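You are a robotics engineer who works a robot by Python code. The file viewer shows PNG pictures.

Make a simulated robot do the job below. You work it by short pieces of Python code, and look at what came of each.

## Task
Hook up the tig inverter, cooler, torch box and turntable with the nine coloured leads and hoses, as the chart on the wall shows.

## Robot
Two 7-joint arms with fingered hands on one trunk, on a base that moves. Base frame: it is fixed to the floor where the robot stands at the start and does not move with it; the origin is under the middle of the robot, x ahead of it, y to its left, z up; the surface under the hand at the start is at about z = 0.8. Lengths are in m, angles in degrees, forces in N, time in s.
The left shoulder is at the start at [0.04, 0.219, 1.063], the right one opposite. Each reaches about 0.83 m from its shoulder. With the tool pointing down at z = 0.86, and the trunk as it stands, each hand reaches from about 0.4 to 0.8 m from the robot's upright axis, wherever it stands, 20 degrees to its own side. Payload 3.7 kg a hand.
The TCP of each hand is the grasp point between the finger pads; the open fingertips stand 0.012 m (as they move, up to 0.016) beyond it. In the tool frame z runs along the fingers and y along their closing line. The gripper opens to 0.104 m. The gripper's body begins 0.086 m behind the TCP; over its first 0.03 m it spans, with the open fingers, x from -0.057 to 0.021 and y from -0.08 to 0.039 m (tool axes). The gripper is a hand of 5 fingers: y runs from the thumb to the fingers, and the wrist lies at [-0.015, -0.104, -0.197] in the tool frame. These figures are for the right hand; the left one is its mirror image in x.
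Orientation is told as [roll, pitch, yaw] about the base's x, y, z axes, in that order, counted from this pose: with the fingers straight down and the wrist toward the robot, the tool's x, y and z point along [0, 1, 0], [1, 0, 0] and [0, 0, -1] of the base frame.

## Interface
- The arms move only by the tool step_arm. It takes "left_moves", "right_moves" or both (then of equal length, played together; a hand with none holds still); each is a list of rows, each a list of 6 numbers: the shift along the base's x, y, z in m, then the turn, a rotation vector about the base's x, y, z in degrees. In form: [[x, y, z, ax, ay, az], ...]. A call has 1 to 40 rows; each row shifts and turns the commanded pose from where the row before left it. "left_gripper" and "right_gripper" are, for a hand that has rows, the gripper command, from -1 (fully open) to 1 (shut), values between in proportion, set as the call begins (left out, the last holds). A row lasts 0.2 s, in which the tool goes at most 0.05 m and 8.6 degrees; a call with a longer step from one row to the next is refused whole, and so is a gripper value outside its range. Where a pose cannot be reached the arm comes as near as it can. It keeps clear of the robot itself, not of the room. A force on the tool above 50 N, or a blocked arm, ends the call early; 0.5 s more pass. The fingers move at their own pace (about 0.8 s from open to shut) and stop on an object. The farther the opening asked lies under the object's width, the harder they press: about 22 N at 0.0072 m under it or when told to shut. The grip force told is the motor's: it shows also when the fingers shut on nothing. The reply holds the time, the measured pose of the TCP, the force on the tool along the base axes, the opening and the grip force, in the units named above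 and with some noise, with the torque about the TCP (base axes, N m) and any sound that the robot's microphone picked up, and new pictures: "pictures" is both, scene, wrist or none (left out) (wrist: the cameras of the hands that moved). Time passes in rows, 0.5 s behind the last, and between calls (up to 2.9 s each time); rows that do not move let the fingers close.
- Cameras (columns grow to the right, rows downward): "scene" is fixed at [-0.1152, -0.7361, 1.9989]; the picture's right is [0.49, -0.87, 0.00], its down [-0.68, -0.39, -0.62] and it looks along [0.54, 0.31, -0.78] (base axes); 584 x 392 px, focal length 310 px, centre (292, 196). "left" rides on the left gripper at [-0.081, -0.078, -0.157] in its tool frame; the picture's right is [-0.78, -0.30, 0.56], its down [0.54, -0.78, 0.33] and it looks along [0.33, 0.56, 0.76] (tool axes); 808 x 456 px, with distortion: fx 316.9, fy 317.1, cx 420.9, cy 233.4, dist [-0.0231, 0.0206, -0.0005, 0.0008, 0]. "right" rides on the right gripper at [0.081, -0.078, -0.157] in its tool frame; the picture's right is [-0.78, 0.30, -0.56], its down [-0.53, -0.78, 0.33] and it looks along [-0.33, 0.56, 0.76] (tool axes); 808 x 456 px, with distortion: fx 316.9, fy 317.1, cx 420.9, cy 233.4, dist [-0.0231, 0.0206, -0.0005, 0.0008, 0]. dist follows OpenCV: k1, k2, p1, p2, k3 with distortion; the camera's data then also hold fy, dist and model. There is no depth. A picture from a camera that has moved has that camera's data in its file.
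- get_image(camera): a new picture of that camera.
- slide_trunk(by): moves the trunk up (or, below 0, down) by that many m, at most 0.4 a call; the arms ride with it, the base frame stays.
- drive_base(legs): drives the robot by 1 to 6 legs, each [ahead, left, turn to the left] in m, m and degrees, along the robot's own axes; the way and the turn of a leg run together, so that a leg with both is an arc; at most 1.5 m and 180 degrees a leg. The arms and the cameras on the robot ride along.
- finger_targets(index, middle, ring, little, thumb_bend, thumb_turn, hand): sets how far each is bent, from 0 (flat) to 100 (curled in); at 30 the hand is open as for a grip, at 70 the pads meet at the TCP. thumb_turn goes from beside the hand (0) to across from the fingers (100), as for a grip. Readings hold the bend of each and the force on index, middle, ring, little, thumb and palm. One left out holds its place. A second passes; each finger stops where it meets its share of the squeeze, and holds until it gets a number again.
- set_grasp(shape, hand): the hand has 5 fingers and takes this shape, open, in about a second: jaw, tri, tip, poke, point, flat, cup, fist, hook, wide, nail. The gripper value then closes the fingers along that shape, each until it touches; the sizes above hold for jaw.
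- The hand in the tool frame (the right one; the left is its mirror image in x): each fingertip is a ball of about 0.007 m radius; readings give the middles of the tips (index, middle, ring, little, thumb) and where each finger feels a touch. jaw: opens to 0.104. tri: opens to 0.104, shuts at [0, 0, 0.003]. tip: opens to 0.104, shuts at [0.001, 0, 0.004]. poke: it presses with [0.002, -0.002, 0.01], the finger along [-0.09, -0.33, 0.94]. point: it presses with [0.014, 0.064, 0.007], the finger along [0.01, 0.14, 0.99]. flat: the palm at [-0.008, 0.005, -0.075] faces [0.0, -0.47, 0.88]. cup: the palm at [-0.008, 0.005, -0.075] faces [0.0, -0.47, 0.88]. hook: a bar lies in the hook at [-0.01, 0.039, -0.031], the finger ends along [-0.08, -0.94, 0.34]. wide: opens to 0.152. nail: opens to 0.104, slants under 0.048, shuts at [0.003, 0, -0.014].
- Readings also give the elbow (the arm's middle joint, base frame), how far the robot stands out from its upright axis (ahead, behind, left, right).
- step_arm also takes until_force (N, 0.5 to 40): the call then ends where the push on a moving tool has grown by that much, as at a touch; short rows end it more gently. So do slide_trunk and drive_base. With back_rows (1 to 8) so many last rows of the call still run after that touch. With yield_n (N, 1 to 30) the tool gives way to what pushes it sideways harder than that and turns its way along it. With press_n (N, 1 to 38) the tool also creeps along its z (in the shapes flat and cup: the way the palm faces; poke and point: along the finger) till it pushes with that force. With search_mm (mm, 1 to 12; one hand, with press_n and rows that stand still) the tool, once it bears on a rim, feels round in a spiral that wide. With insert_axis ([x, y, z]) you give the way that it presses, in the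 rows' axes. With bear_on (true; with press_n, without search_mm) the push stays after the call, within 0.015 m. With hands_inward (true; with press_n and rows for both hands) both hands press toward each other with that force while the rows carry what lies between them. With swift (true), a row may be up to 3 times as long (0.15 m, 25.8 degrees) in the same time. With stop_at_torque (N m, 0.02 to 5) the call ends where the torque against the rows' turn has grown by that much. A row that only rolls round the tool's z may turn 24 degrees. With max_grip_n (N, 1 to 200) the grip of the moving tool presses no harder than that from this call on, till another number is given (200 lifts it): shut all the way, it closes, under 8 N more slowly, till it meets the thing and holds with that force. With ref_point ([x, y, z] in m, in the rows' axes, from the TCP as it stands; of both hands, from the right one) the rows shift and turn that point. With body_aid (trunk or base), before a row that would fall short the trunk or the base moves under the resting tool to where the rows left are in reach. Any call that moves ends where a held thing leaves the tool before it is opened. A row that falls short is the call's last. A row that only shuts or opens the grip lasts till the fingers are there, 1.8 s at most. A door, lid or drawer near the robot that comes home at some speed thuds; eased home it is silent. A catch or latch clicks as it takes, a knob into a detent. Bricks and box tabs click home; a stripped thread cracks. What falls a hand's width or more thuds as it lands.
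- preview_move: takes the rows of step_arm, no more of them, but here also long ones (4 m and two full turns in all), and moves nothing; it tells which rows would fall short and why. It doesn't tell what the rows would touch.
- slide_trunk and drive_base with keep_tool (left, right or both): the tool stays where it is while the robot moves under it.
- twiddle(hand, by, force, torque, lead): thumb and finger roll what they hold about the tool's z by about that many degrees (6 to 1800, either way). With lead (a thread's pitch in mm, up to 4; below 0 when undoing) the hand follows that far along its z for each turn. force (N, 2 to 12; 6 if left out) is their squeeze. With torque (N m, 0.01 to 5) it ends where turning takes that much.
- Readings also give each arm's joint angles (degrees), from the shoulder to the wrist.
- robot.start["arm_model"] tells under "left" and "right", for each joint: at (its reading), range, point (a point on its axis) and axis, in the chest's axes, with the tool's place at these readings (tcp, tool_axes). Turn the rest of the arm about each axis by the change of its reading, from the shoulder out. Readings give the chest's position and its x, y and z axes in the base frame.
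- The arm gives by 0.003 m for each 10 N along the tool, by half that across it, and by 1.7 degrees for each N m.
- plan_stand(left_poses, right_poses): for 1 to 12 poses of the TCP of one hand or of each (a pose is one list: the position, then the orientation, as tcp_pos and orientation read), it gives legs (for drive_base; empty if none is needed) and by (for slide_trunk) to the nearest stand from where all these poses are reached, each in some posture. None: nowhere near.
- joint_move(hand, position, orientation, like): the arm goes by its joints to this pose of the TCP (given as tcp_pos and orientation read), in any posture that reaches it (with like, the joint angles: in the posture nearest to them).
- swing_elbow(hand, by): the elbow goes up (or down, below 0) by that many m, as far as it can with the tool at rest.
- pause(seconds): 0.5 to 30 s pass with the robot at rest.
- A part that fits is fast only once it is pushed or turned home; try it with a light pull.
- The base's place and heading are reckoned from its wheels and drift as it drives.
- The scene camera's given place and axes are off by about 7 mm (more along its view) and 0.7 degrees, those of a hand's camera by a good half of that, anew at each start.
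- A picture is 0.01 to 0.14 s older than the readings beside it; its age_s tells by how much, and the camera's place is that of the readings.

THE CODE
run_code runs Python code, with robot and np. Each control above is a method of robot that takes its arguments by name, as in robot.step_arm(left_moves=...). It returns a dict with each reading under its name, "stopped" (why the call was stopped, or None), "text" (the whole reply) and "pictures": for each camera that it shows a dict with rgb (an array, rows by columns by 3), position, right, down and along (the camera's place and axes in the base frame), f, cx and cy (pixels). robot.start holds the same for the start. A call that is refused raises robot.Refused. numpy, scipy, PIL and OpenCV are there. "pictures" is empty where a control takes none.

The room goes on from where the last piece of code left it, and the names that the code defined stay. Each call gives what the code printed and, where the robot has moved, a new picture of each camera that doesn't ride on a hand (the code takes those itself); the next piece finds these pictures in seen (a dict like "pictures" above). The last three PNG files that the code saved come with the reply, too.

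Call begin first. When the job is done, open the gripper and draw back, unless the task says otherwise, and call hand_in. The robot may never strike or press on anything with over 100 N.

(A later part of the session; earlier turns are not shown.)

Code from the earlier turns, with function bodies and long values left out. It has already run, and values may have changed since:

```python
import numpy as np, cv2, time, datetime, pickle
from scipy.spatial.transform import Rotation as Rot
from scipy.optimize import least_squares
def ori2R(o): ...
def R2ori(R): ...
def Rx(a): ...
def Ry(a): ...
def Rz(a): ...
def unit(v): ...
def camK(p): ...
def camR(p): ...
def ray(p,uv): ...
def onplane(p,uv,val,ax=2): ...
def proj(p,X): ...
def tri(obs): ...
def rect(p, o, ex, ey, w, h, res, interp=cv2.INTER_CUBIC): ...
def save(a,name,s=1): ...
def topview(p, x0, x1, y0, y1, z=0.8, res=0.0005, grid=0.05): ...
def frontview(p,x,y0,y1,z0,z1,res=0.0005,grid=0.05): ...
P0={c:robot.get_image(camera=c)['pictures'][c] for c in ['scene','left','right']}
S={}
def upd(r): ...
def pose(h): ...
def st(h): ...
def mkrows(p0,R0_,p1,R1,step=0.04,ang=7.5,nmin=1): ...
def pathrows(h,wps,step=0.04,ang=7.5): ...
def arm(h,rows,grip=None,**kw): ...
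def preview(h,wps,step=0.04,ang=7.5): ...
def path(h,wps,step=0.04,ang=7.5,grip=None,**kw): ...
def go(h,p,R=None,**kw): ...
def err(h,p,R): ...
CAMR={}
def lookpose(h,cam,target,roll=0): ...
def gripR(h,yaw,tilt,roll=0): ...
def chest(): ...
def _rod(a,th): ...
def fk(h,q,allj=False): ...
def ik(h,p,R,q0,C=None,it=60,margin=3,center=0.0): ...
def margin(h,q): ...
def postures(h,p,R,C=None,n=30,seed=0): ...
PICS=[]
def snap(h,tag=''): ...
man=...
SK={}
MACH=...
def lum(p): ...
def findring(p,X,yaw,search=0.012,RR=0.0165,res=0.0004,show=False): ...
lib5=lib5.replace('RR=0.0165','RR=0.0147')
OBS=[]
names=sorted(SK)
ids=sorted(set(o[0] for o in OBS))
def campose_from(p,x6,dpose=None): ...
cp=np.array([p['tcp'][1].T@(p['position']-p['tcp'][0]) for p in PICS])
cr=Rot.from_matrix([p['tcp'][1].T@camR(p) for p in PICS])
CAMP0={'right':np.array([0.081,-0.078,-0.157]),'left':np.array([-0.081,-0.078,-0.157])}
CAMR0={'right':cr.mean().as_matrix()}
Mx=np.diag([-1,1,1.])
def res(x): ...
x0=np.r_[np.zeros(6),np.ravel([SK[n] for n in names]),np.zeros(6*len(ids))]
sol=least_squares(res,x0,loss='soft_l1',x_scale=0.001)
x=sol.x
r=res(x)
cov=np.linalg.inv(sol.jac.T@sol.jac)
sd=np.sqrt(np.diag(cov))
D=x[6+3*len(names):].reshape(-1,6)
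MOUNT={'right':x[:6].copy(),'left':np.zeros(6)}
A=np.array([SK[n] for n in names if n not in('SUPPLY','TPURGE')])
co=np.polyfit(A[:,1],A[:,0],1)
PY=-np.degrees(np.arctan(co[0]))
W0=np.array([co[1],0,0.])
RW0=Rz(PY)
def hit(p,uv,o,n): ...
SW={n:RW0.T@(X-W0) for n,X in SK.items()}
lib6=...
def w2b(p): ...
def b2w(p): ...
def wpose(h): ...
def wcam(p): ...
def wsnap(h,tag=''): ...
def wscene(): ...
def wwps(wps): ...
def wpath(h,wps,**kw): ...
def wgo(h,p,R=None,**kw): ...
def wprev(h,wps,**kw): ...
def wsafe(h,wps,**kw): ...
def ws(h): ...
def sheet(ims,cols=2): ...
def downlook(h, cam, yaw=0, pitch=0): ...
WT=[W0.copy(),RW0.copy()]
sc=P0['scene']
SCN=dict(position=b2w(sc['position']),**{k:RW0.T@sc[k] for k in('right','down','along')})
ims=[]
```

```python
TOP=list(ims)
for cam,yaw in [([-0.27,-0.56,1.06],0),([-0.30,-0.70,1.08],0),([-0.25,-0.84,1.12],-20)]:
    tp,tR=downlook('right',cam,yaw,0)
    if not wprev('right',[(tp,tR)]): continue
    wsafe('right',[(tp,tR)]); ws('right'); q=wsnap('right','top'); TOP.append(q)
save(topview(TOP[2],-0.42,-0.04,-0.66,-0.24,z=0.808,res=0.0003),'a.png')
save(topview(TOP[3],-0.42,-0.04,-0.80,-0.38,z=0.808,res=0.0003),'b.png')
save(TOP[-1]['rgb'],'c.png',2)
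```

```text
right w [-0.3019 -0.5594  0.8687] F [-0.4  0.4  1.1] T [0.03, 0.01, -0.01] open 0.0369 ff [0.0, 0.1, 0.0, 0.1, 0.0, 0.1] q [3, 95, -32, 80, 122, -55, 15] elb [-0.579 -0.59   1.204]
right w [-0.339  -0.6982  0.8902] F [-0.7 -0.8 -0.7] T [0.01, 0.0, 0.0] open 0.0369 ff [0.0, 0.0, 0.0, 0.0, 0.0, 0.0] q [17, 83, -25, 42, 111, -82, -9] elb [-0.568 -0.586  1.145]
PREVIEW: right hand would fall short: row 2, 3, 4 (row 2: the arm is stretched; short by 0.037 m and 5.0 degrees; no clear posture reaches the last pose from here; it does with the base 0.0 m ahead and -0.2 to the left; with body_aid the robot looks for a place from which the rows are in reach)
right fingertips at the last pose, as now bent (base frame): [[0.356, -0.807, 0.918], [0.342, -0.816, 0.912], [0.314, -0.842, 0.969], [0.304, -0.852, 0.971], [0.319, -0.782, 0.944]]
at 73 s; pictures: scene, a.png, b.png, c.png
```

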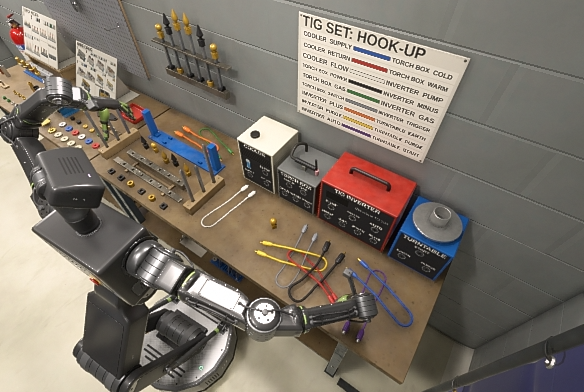

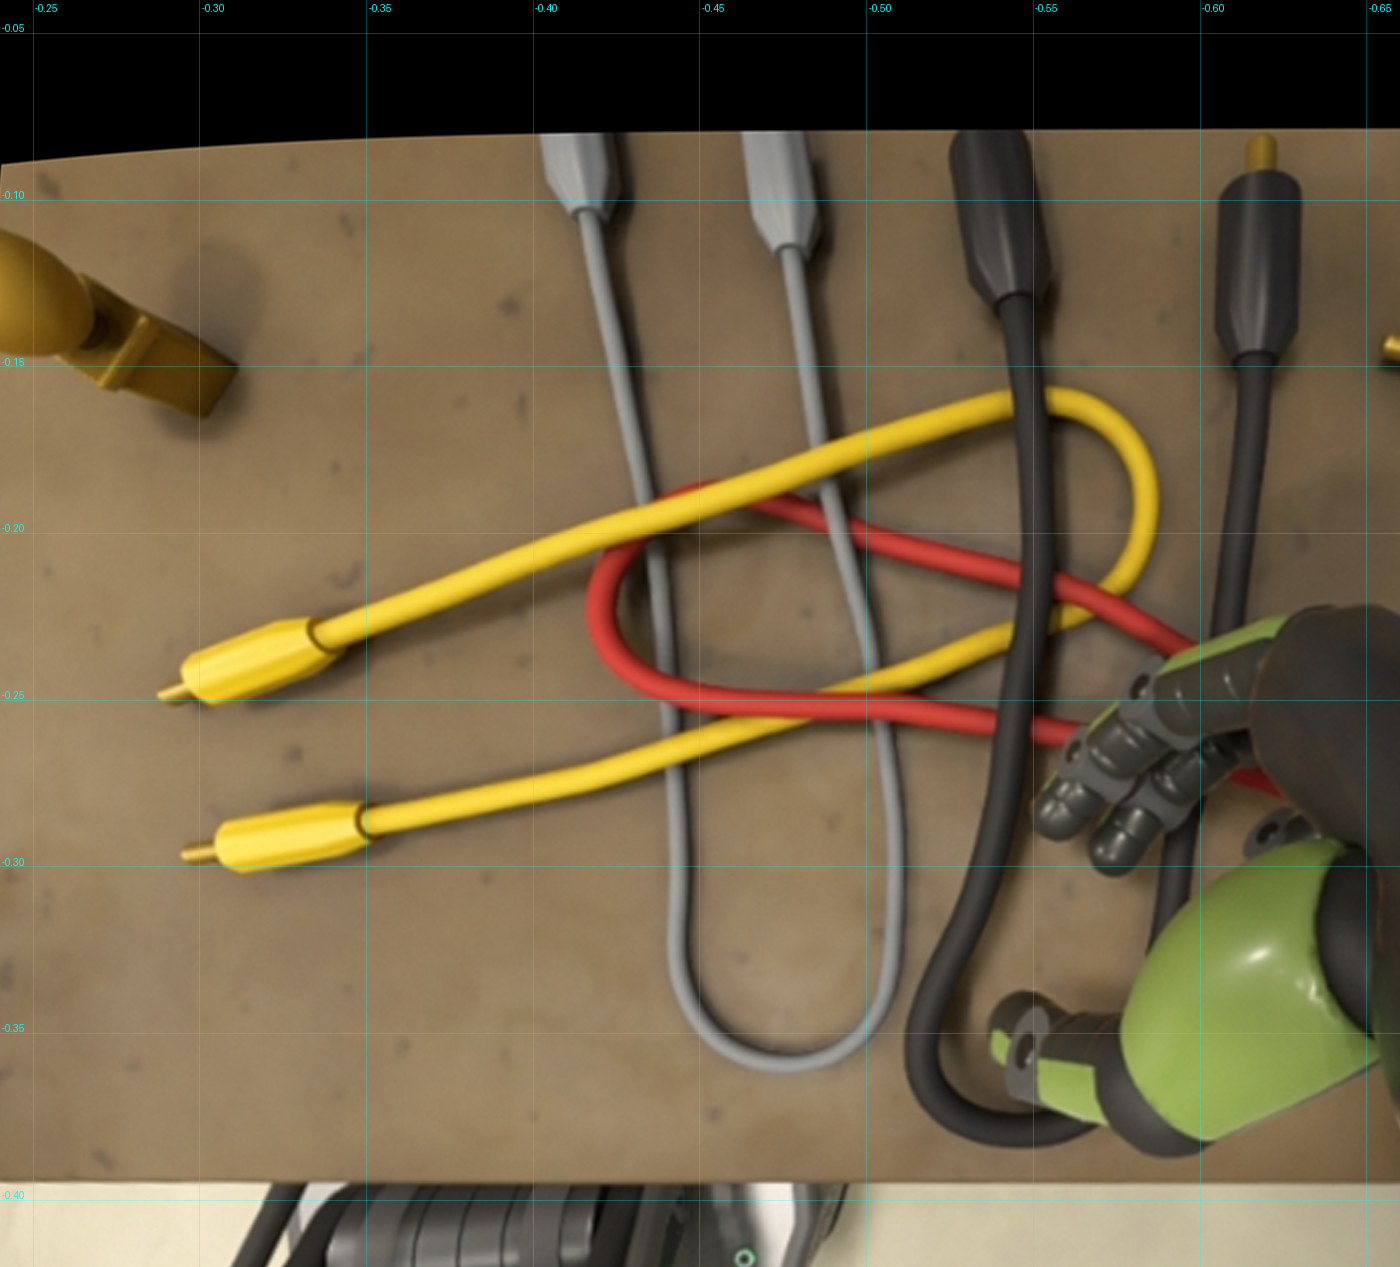

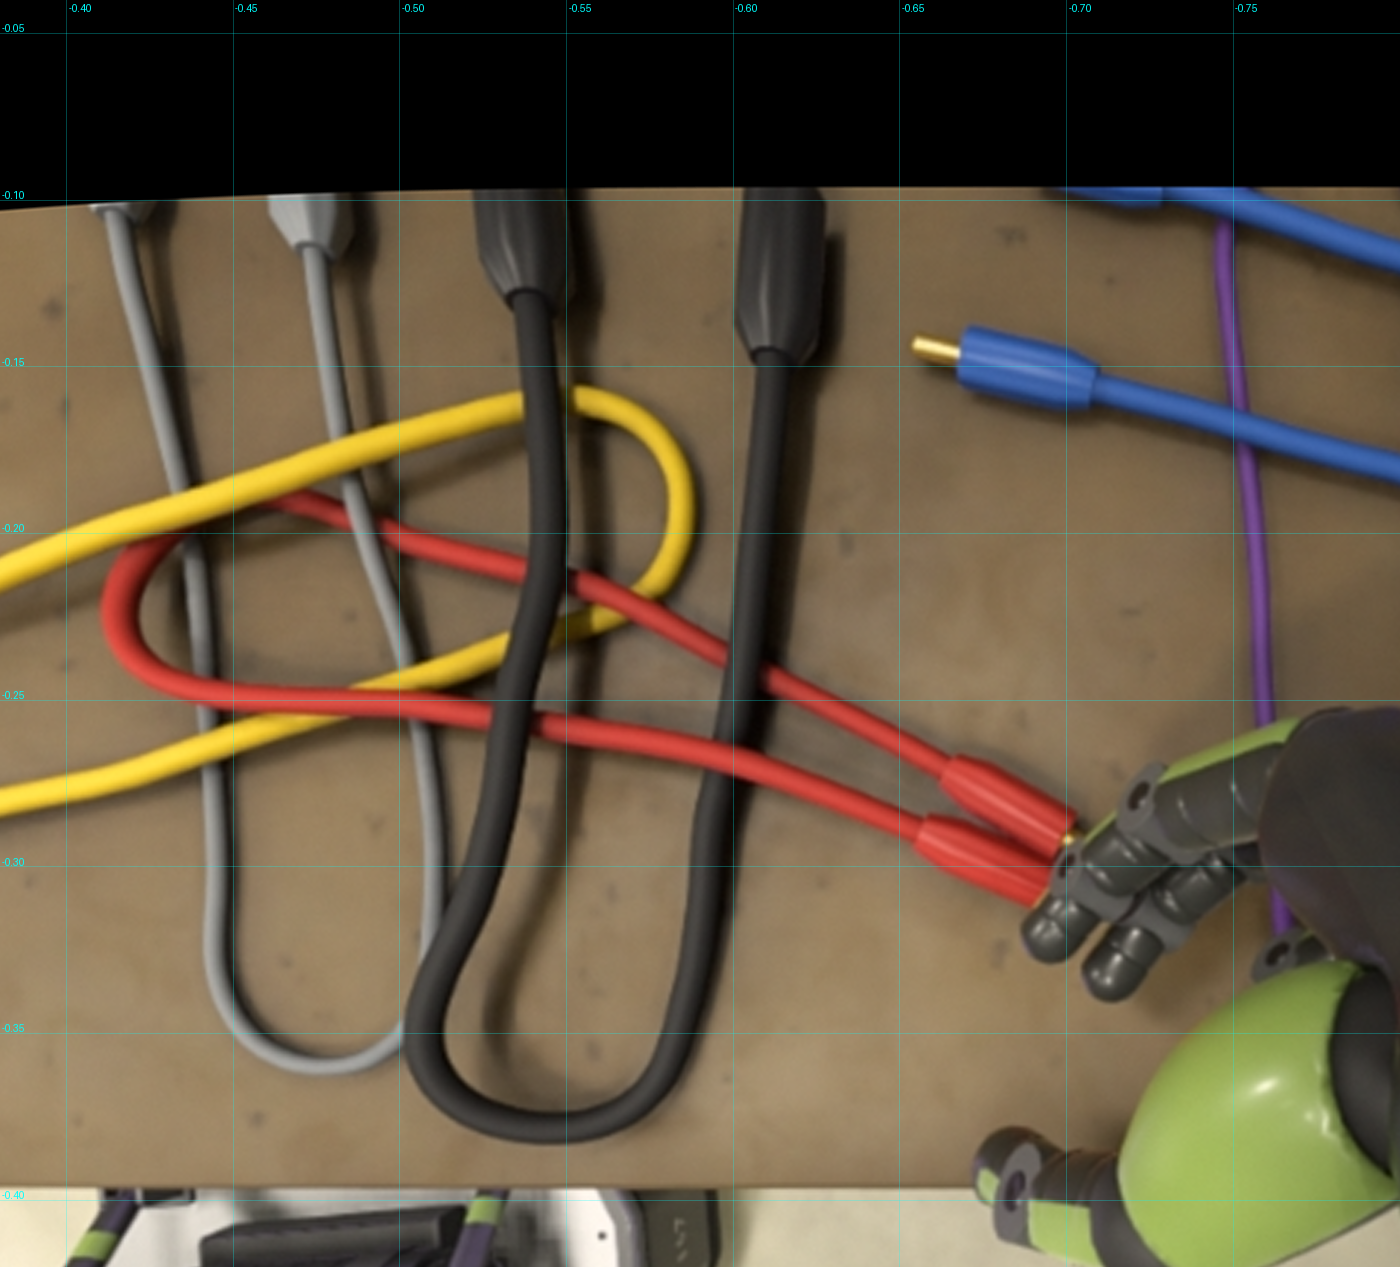

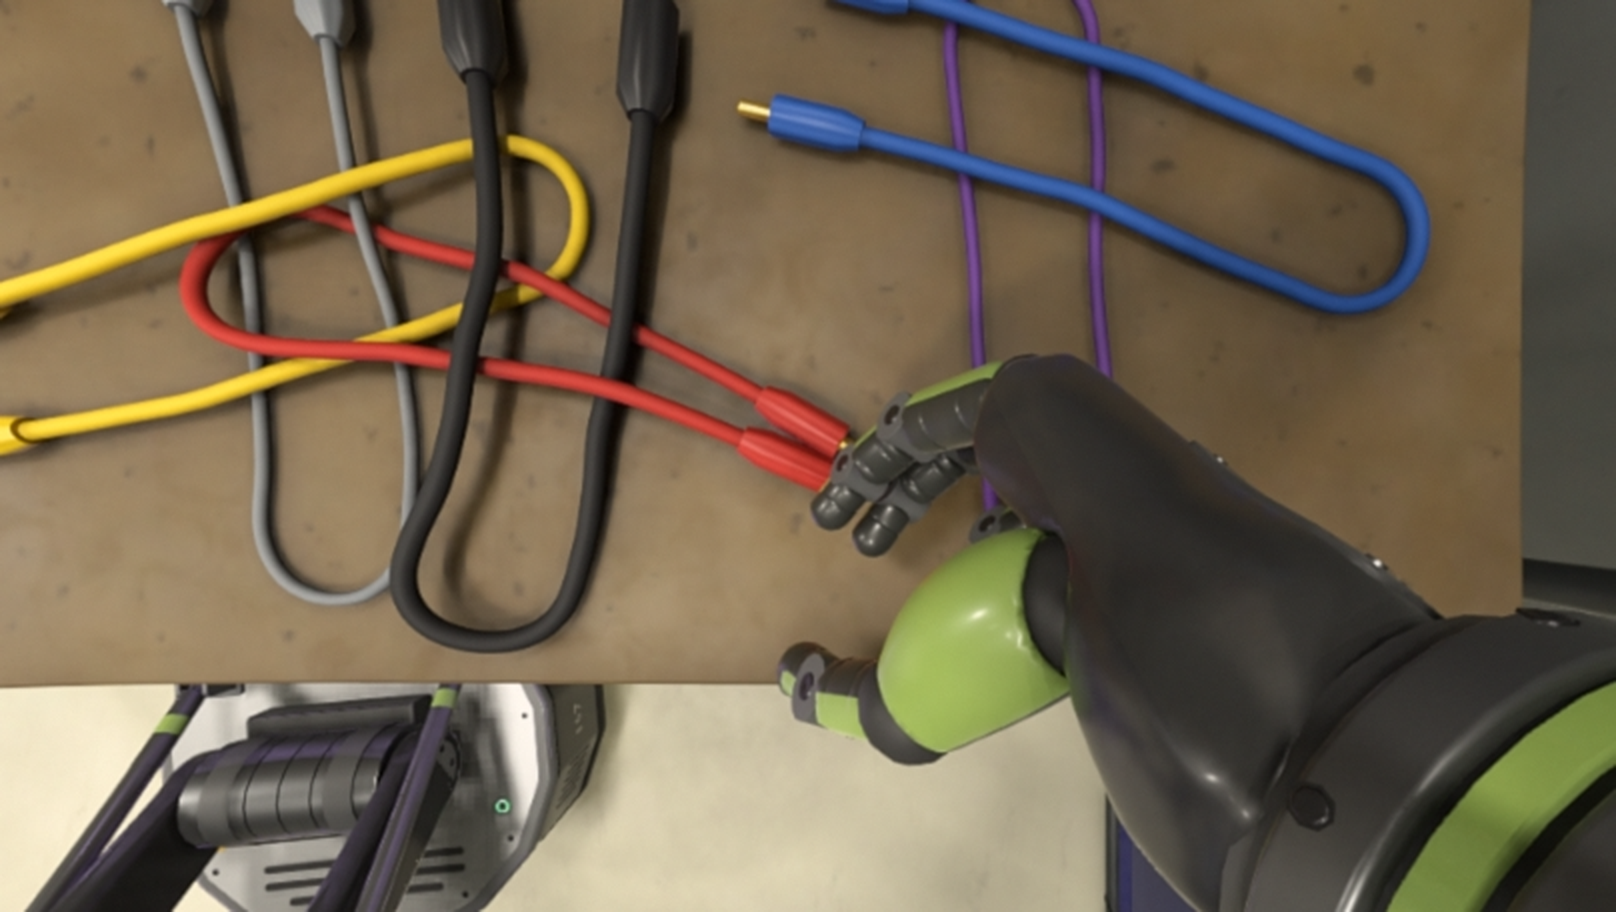

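```python
upd(robot.set_grasp(shape='tri',hand='left')); arm('left',[[0]*6],grip=0.3)
wsafe('right',[([-0.30,-0.62,1.0],None),([-0.22,-0.55,1.0],gripR('right',0,25))]); ws('right'); ws('left')
CAMR['left']=CAMR0['left']; CAMR['right']=CAMR0['right']
LV=[]
for c,t,ro in [([-0.30,0.02,1.25],[0,-0.15,0.95],0),([-0.26,-0.05,1.12],[0,-0.12,0.92],0),([-0.27,-0.10,1.12],[-0.1,-0.40,0.98],0),([-0.22,-0.13,1.13],[-0.22,-0.50,1.05],0)]:
    tp,tR=lookpose('left',c,t,ro)
    if not wprev('left',[(tp,tR)]): break
    wsafe('left',[(tp,tR)]); ws('left'); LV.append(wsnap('left','cal'))
save(sheet([q['rgb'] for q in LV]),'a.png')
```

```text
right w [-0.219  -0.5502  1.0024] F [ 0.3  0.1 -0.5] T [-0.01, -0.02, 0.0] open 0.0369 ff [0.0, 0.0, 0.0, 0.1, 0.1, 0.0] q [-17, 129, -13, 117, 62, -57, 157] elb [-0.526 -0.514  1.368]
left w [-0.3493  0.2212  1.2724] F [-0.  -0.6 -0.1] T [-0.01, -0.02, 0.01] open 0.0359 ff [0.0, 0.1, 0.0, 0.0, 0.0, 0.1] q [135, 62, -81, 116, -79, 103, -125] elb [-0.573  0.443  1.308]
left w [-0.1955 -0.0402  1.0978] F [-1.  -0.6  0.1] T [-0.03, 0.01, 0.03] open 0.036 ff [0.0, 0.0, 0.1, 0.1, 0.0, 0.0] q [94, 42, -89, 113, -115, 35, -101] elb [-0.437  0.382  1.2  ]
left w [-0.1345 -0.0863  0.9859] F [ 0.5 -1.2  0.1] T [0.0, -0.02, -0.03] open 0.036 ff [0.1, 0.0, 0.0, 0.1, 0.0, 0.1] q [70, 28, -83, 104, -162, 44, -76] elb [-0.406  0.315  1.084]
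STOPPED: stopped in row 4 (left hand): the arm was blocked (forearm on something outside); the commanded pose is now the measured one
Traceback (most recent call last):
  File "code14", line 9, in <module>
    wsafe('left',[(tp,tR)]); ws('left'); LV.append(wsnap('left','cal'))
    ~~~~~^^^^^^^^^^^^^^^^^^
RuntimeError: stopped: stopped in row 4 (left hand): the arm was blocked (forearm on something outside); the commanded pose is now the measured one
at 87 s; hardest press of base, trunk or arm so far: 58 N; pictures: scene
```

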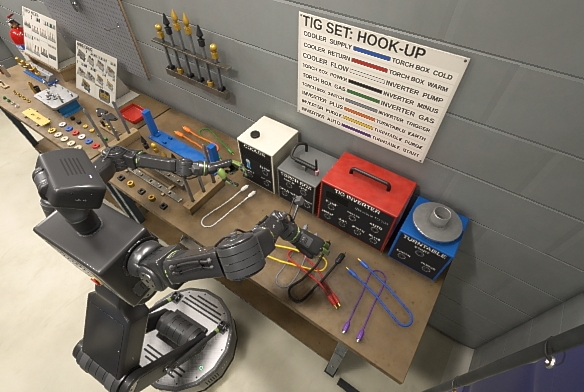

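```python
ws('left')
def armpts(h):
    c,Rc=chest(); t,Rt,pts,axs=fk(h,S[h+'_joint angles'],True); return b2w(pts@Rc.T+c)
print(armpts('left'))
s=wscene(); a=s['rgb'][100:250,90:290]; b=P0['scene']['rgb'][100:250,90:290]
save(np.hstack([b,a]),'a.png',4.5)
save(robot.get_image(camera='left')['pictures']['left']['rgb'],'b.png',1.5)
save(robot.get_image(camera='right')['pictures']['right']['rgb'],'c.png',1.5)
```

```text
left w [-0.1446 -0.1243  1.0164] F [ 1.1 -0.5 -0.2] T [-0.01, -0.02, -0.01] open 0.036 ff [0.0, 0.0, 0.0, 0.0, 0.1, 0.0] q [74, 26, -84, 101, -157, 32, -81] elb [-0.396  0.308  1.099]
[[-0.6571  0.0953  1.1803]
 [-0.663   0.1635  1.1802]
 [-0.5852  0.2125  1.1562]
 [-0.3928  0.31    1.0995]
 [-0.3413  0.2293  1.0962]
 [-0.2702  0.0434  1.0997]
 [-0.232   0.0077  1.0826]]
at 88 s; hardest press of base, trunk or arm so far: 58 N; pictures: a.png, b.png, c.png
```

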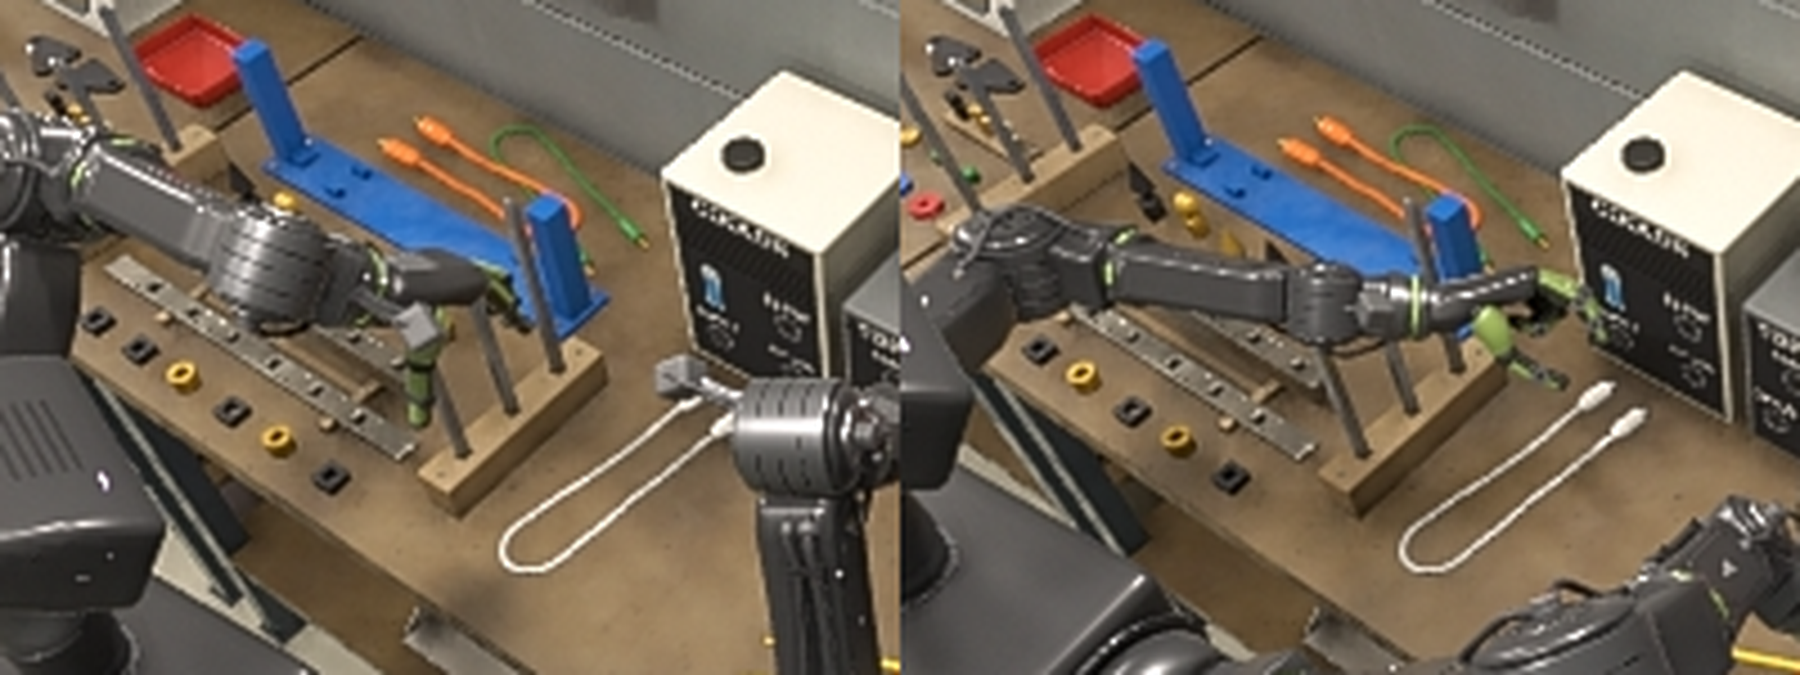

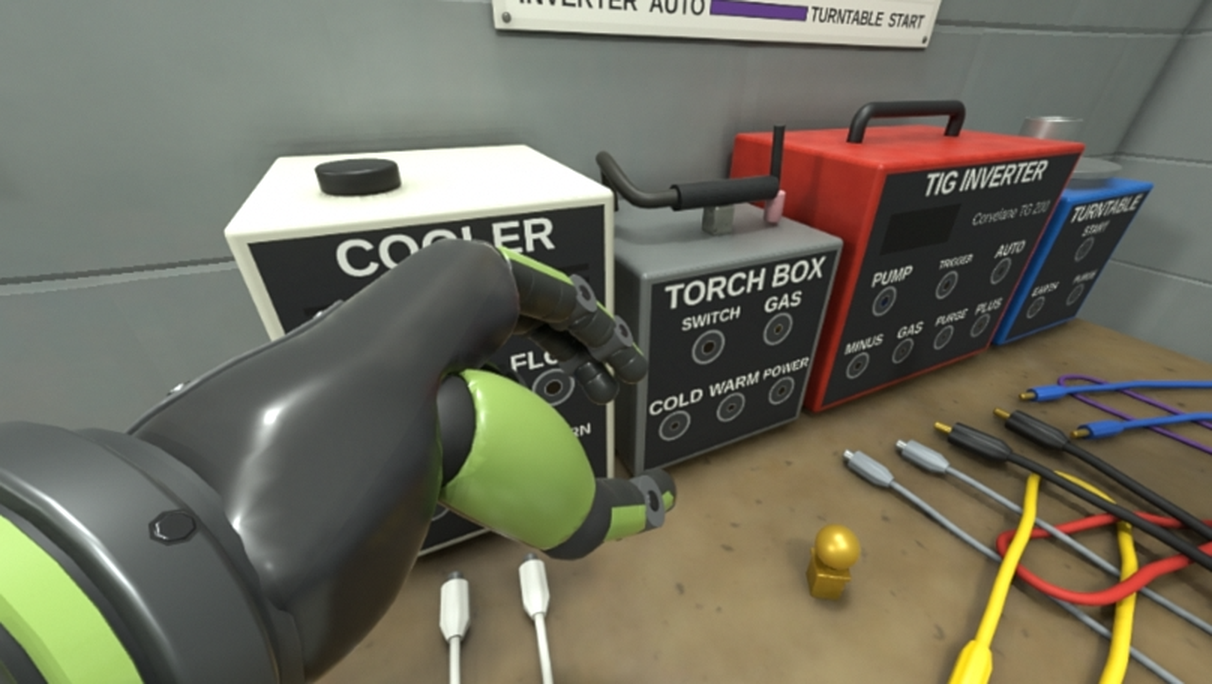

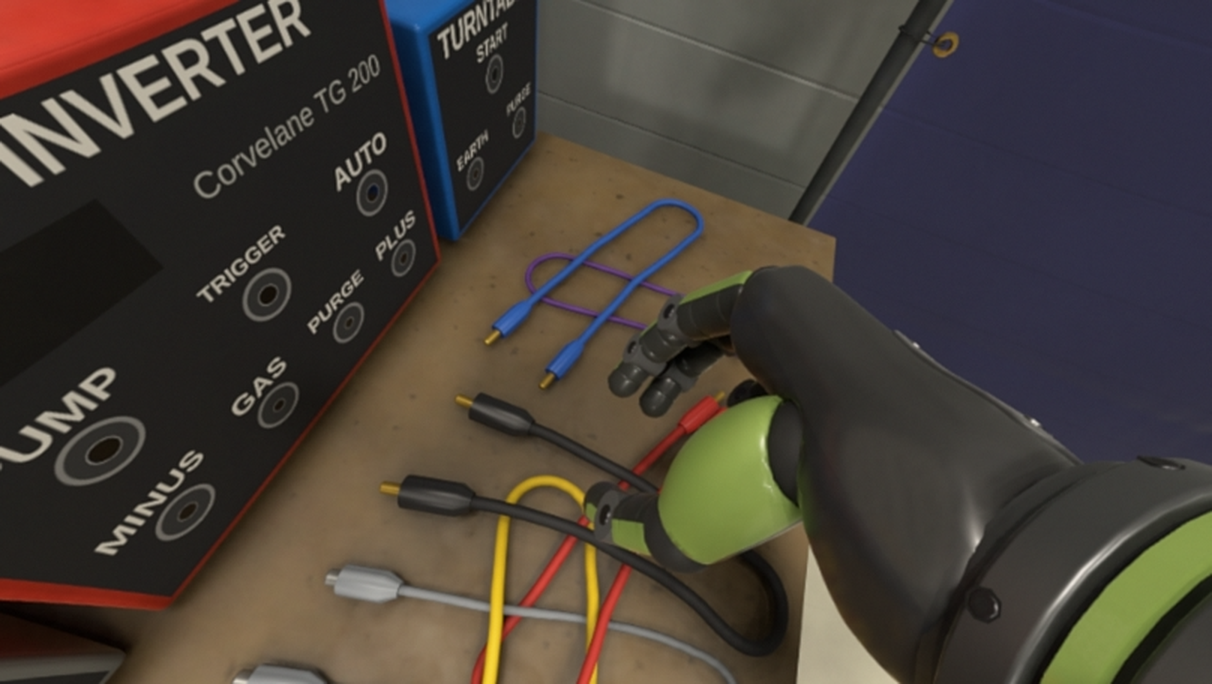

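```python
p,R=wpose('left'); wsafe('left',[(p+[0,0.01,0.06],R)],step=0.015); print(armpts('left')[3:])
p,R=wpose('left'); wsafe('left',[(p+[0,0.0,0.16],R)],step=0.03); print(armpts('left')[3:]); ws('left')
LV.append(wsnap('left','cal'))
s=wscene(); a=s['rgb'][100:250,90:290]; b=P0['scene']['rgb'][100:250,90:290]
save(np.hstack([b,a]),'a.png',4.5)
```

```text
[[-0.3894  0.3217  1.1451]
 [-0.3388  0.2405  1.1487]
 [-0.2709  0.0536  1.1605]
 [-0.2327  0.018   1.1433]]
[[-0.3947  0.3132  1.257 ]
 [-0.3437  0.2357  1.2807]
 [-0.2726  0.0539  1.3202]
 [-0.2343  0.0183  1.3031]]
left w [-0.1448 -0.1149  1.2349] F [-0.4  0.7 -0.7] T [0.01, -0.01, 0.02] open 0.036 ff [0.0, 0.0, 0.0, 0.1, 0.0, 0.0] q [105, 27, -83, 98, -116, 39, -95] elb [-0.394  0.313  1.257]
at 92 s; hardest press of base, trunk or arm so far: 58 N; pictures: scene, a.png
```

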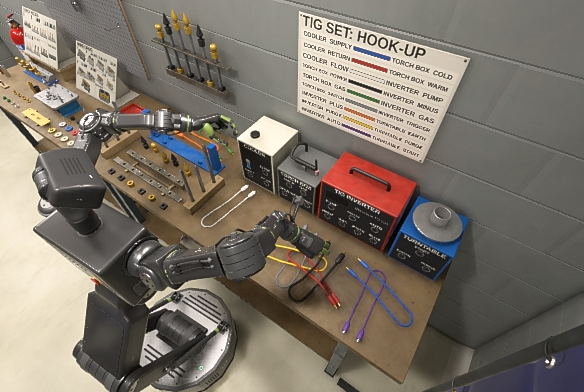

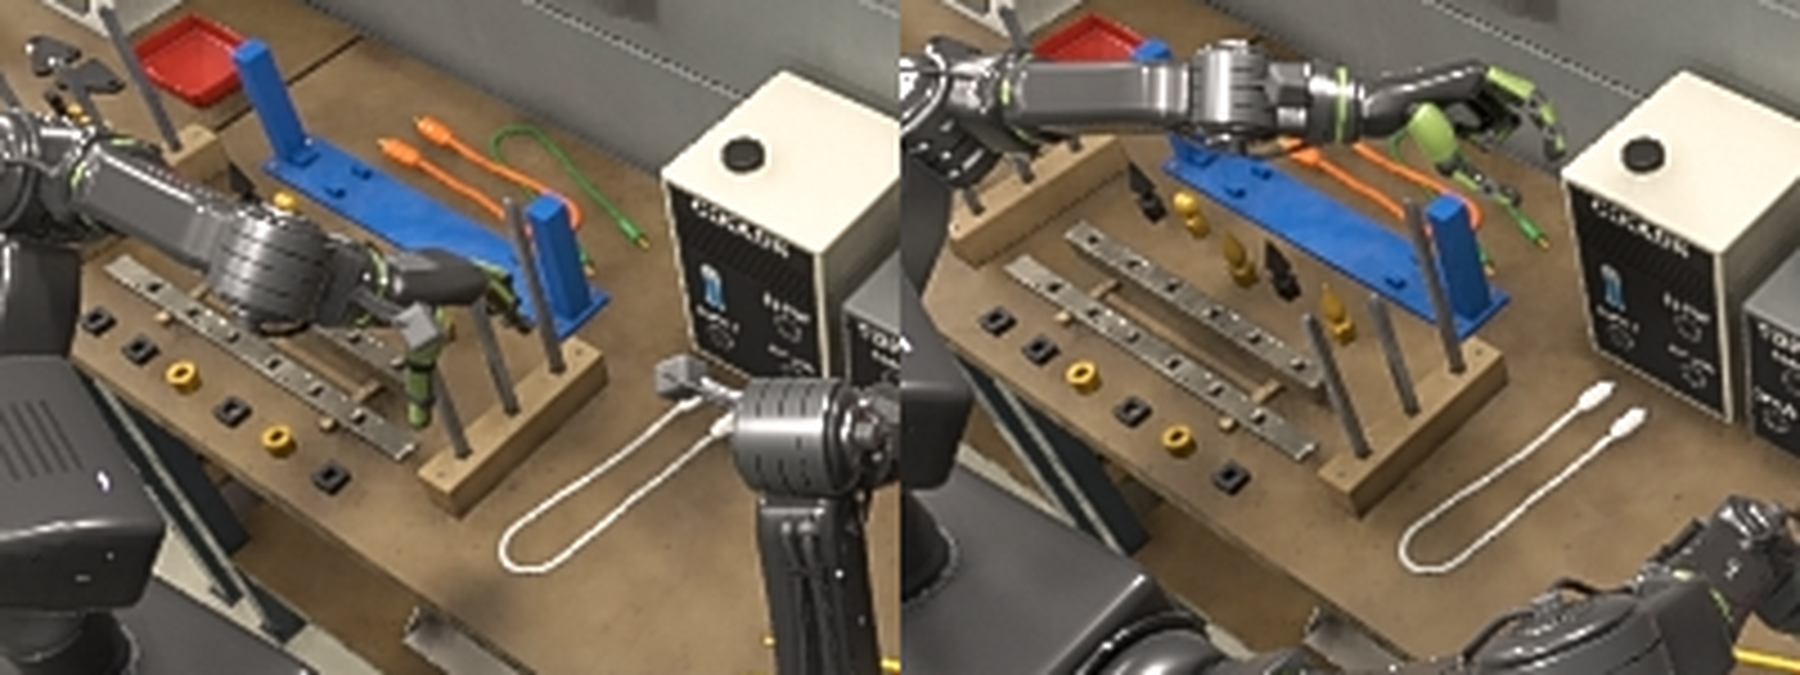

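```python
for cam,yaw,pitch in [([-0.20,0.02,1.42],0,15),([-0.12,0.20,1.40],0,15),([-0.22,0.28,1.40],0,20)]:
    tp,tR=downlook('left',cam,yaw,pitch); print(tp)
    if not wprev('left',[(tp,tR)]): continue
    wsafe('left',[(tp,tR)]); ws('left'); LV.append(wsnap('left','cal'))
for k,n in zip([-3,-2,-1],'abc'): save(LV[k]['rgb'],n+'.png',2)
print([q['id'] for q in LV])
```

```text
[-0.1848  0.0186  1.2275]
left w [-0.1859  0.018   1.2269] F [ 0.2 -0.4  0.9] T [0.02, 0.02, 0.04] open 0.036 ff [0.1, 0.0, 0.0, 0.0, 0.0, 0.1] q [118, 31, -85, 87, -79, 81, -92] elb [-0.43   0.329  1.314]
[-0.1048  0.1986  1.2075]
left w [-0.1007  0.1981  1.2089] F [ 0.4  0.4 -0.5] T [-0.02, -0.01, 0.02] open 0.036 ff [0.0, 0.1, 0.0, 0.0, 0.0, 0.0] q [111, 37, -84, 60, -79, 84, -126] elb [-0.435  0.361  1.277]
[-0.188   0.2786  1.2096]
left w [-0.1907  0.2819  1.2111] F [0.4 0.1 0.3] T [-0.01, -0.01, -0.04] open 0.036 ff [0.0, 0.0, 0.0, 0.1, 0.0, 0.1] q [113, 61, -83, 83, -77, 84, -127] elb [-0.531  0.442  1.25 ]
[17, 18, 19, 20, 21, 22]
at 99 s; hardest press of base, trunk or arm so far: 58 N; pictures: scene, a.png, b.png, c.png
```

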